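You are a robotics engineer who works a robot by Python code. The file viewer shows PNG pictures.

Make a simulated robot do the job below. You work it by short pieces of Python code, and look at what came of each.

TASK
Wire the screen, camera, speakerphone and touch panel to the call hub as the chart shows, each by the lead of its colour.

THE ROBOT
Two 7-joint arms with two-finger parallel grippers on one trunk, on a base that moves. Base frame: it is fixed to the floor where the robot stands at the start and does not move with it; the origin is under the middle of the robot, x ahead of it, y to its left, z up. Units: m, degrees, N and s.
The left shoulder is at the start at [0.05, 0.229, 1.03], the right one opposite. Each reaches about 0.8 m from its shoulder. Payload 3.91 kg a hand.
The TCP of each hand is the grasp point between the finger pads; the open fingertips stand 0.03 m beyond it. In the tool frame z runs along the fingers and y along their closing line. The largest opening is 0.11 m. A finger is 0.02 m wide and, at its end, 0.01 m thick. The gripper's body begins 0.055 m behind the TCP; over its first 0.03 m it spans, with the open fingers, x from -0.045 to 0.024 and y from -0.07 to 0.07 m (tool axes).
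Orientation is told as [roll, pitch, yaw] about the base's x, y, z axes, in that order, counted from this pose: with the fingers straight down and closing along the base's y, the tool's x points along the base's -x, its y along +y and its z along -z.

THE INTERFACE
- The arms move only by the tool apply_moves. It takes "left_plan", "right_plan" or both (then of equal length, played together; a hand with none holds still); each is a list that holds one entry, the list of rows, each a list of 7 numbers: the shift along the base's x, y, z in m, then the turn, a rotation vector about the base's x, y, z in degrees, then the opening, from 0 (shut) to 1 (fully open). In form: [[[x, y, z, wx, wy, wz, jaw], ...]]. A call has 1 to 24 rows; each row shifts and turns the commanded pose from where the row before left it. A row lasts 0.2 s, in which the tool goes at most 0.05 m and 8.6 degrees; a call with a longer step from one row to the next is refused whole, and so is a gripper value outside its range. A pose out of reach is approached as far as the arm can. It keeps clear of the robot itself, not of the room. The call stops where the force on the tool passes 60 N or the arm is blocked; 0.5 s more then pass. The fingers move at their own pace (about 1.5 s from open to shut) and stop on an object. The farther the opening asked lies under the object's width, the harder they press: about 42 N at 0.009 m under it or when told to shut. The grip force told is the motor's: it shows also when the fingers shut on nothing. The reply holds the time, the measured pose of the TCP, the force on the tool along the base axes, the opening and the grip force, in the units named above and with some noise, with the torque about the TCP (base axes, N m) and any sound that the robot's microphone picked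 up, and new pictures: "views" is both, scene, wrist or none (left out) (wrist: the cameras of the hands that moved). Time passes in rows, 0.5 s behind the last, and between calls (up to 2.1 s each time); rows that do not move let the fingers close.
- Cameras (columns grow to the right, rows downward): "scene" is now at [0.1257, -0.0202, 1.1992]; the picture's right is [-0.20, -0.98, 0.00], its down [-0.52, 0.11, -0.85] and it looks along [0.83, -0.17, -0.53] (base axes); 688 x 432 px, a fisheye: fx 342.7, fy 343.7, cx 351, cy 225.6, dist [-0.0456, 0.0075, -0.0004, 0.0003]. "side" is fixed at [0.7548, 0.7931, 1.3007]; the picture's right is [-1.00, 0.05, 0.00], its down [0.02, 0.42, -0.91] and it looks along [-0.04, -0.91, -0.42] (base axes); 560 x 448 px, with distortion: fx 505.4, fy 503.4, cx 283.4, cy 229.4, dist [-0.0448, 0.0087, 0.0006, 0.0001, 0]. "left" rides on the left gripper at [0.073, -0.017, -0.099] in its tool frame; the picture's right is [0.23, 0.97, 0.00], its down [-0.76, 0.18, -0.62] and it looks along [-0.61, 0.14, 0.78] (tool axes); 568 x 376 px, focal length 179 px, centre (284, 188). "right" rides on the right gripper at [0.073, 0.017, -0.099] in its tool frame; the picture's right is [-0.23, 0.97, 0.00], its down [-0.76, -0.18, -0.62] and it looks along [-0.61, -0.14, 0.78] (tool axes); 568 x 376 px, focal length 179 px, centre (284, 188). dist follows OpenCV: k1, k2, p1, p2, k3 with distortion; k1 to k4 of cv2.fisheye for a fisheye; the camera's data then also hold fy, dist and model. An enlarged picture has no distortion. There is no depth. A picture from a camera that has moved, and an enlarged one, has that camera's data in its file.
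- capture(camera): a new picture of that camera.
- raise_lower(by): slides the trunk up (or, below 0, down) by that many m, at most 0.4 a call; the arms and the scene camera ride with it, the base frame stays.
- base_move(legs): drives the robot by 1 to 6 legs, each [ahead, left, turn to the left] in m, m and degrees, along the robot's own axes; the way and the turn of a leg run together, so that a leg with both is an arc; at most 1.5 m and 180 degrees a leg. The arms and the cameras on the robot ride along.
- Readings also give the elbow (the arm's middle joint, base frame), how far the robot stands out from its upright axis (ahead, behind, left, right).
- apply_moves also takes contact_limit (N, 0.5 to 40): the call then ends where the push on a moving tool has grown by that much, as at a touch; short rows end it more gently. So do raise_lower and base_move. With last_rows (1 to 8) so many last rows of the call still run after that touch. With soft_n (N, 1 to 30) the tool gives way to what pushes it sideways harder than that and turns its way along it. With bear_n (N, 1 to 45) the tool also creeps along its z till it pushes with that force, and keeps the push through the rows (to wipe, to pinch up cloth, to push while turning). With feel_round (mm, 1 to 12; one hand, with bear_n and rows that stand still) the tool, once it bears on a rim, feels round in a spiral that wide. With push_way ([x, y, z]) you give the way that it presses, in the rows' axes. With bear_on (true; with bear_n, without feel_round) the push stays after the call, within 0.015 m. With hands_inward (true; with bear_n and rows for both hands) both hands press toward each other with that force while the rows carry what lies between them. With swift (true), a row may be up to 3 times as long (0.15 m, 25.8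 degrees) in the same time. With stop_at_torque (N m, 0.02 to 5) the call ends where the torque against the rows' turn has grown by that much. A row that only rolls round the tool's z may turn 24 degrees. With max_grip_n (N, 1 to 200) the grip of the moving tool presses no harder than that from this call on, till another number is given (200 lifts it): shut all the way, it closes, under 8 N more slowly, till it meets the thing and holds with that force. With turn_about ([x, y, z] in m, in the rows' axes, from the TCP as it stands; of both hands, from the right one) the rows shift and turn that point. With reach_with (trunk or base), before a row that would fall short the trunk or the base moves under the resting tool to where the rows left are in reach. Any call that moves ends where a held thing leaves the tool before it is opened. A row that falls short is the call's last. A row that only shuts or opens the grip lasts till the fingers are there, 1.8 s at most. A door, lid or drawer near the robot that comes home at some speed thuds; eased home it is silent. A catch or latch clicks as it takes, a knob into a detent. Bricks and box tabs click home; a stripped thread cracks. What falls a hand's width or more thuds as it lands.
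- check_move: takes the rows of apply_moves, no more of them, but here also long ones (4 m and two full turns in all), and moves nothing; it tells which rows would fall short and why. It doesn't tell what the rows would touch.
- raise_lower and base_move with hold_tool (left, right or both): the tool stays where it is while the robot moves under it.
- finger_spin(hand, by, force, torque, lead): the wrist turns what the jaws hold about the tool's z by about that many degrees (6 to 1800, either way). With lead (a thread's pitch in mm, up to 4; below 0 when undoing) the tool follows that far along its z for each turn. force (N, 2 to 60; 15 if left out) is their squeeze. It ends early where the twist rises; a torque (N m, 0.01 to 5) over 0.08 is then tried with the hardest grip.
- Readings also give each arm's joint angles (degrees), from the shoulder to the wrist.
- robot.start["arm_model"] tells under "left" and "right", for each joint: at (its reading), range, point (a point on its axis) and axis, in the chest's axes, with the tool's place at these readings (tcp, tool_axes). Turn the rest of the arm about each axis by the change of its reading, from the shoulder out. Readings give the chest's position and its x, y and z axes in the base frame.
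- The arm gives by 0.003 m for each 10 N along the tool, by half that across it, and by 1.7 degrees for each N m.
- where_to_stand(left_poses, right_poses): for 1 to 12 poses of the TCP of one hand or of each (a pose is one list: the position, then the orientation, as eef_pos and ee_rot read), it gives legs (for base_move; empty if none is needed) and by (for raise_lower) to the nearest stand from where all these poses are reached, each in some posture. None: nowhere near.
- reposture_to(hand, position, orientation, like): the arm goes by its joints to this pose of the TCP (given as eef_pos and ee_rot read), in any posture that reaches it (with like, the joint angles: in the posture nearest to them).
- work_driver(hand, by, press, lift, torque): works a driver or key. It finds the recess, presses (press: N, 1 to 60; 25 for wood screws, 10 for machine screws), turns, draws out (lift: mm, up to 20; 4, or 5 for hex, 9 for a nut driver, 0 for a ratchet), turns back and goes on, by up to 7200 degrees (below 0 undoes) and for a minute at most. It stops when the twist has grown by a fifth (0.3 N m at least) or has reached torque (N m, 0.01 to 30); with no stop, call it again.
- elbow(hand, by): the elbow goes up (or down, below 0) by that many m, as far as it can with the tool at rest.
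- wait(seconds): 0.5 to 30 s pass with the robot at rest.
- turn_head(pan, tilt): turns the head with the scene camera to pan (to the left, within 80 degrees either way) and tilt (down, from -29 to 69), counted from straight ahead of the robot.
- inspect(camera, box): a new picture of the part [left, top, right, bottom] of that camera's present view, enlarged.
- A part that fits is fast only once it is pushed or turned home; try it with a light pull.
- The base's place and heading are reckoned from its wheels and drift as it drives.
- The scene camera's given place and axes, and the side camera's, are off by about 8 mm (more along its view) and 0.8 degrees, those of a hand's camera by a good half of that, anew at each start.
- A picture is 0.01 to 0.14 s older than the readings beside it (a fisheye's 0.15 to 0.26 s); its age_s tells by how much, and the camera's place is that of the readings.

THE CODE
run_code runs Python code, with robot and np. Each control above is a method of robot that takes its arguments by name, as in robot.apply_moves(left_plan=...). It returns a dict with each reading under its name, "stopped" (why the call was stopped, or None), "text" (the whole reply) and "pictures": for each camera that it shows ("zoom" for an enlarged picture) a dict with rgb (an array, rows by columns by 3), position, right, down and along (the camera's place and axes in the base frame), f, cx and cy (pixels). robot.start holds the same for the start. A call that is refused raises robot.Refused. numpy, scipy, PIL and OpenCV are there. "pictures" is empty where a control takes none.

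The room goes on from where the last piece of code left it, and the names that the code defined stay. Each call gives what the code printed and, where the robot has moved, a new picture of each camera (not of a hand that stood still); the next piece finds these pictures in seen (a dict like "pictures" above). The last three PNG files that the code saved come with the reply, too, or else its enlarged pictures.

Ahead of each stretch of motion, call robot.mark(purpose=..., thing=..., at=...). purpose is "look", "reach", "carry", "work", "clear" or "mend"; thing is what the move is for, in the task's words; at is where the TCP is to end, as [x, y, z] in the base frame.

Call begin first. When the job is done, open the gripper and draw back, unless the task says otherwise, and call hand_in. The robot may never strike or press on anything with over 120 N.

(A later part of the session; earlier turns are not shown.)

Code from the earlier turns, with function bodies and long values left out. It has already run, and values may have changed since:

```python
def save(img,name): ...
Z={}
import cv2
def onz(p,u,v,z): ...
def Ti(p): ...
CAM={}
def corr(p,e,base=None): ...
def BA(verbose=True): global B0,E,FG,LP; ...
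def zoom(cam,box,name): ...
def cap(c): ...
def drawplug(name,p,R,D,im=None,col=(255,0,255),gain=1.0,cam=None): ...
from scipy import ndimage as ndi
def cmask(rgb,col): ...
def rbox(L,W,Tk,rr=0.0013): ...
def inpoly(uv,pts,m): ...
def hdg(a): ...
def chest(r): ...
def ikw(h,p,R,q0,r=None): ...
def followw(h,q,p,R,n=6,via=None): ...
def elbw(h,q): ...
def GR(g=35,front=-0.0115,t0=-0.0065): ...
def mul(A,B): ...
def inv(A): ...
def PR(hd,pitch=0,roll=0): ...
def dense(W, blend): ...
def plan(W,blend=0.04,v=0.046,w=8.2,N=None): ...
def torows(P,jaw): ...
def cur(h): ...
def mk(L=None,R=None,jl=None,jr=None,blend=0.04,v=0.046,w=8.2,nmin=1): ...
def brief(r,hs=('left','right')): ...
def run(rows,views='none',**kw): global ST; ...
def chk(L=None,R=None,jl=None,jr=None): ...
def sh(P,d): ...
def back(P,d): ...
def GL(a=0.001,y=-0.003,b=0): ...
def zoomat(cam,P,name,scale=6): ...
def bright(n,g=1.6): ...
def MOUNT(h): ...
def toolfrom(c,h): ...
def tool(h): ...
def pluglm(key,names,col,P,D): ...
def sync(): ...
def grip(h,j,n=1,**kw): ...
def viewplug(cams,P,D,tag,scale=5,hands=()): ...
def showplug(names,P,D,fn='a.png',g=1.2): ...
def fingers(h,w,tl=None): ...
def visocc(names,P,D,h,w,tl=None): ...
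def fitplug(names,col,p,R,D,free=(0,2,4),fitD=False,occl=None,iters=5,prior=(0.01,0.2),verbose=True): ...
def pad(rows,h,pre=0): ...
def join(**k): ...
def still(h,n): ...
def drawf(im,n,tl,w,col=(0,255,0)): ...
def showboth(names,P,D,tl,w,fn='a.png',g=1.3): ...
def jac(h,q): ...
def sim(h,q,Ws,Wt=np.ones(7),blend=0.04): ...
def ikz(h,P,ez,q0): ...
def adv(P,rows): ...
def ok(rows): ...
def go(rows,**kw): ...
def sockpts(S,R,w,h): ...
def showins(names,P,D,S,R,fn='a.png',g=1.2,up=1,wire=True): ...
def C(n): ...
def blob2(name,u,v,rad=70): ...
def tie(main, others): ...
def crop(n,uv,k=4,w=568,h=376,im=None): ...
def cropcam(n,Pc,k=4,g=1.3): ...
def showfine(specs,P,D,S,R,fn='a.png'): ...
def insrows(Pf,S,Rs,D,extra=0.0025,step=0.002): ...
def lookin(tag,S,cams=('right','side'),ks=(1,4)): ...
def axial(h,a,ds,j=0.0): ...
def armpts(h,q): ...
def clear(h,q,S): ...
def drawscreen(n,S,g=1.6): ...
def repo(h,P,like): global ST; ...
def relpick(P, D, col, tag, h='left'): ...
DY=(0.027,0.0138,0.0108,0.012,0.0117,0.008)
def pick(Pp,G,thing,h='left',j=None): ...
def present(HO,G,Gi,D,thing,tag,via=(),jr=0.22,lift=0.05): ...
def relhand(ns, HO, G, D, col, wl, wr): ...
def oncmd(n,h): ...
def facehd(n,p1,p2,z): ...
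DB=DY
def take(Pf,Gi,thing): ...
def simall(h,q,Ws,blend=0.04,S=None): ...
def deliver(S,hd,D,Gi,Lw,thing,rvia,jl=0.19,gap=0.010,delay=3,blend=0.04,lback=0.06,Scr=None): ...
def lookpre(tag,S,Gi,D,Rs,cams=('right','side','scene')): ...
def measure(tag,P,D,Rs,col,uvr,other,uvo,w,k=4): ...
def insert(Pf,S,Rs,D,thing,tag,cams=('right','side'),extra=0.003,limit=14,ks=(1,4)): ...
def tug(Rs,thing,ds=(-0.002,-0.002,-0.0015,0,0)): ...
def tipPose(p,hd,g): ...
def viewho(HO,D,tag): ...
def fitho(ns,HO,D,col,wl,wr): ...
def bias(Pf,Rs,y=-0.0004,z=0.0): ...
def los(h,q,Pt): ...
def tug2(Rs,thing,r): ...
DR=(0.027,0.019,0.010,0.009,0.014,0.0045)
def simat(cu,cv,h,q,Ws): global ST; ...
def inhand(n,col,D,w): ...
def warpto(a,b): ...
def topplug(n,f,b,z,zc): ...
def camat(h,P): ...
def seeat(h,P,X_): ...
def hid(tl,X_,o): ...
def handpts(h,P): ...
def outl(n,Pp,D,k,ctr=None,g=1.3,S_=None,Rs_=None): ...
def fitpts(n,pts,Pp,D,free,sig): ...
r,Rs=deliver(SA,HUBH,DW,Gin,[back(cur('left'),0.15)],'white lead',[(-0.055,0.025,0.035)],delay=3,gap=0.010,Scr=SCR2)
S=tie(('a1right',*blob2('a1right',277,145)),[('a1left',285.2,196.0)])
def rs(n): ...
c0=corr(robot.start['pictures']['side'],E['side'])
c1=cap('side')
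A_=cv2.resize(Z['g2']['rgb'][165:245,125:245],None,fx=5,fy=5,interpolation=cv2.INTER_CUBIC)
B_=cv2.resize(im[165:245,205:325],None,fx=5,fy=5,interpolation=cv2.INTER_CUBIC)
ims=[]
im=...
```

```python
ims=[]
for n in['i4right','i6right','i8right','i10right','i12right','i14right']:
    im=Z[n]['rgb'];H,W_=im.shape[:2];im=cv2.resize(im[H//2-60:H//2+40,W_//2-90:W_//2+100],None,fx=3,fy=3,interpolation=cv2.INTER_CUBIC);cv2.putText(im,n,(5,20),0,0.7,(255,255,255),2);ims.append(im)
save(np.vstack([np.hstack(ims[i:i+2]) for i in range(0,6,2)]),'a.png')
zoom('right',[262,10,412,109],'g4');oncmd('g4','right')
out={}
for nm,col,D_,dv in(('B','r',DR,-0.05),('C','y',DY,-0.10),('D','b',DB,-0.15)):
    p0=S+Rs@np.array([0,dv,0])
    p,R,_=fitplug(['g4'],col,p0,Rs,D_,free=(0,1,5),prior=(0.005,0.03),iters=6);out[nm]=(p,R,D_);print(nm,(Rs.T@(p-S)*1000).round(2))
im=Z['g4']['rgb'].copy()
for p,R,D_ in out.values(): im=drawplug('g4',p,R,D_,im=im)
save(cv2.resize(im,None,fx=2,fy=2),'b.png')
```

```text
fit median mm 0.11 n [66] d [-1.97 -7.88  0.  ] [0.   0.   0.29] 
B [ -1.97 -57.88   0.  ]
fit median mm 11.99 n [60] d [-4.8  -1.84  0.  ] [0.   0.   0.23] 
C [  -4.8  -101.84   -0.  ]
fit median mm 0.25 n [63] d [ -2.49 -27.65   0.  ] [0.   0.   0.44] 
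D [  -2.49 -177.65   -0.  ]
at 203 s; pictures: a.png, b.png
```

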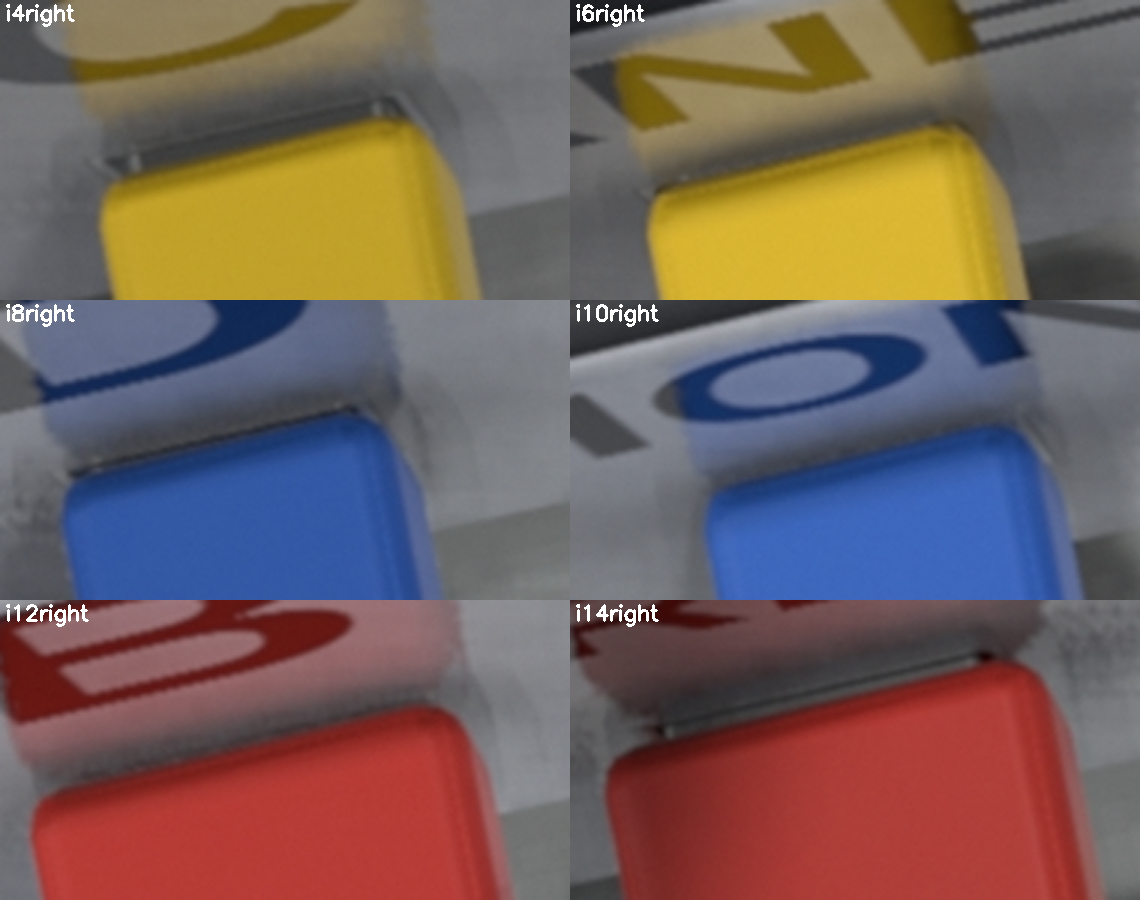

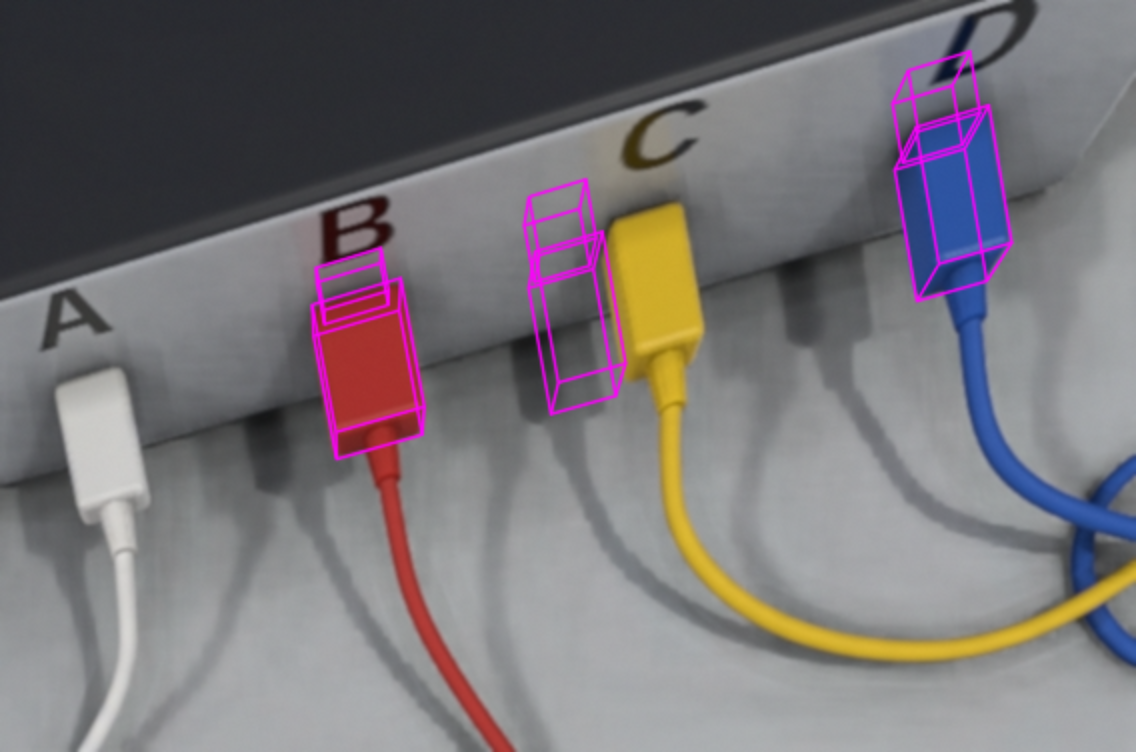

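Request:
hand_in()

```text
Handed in.
```

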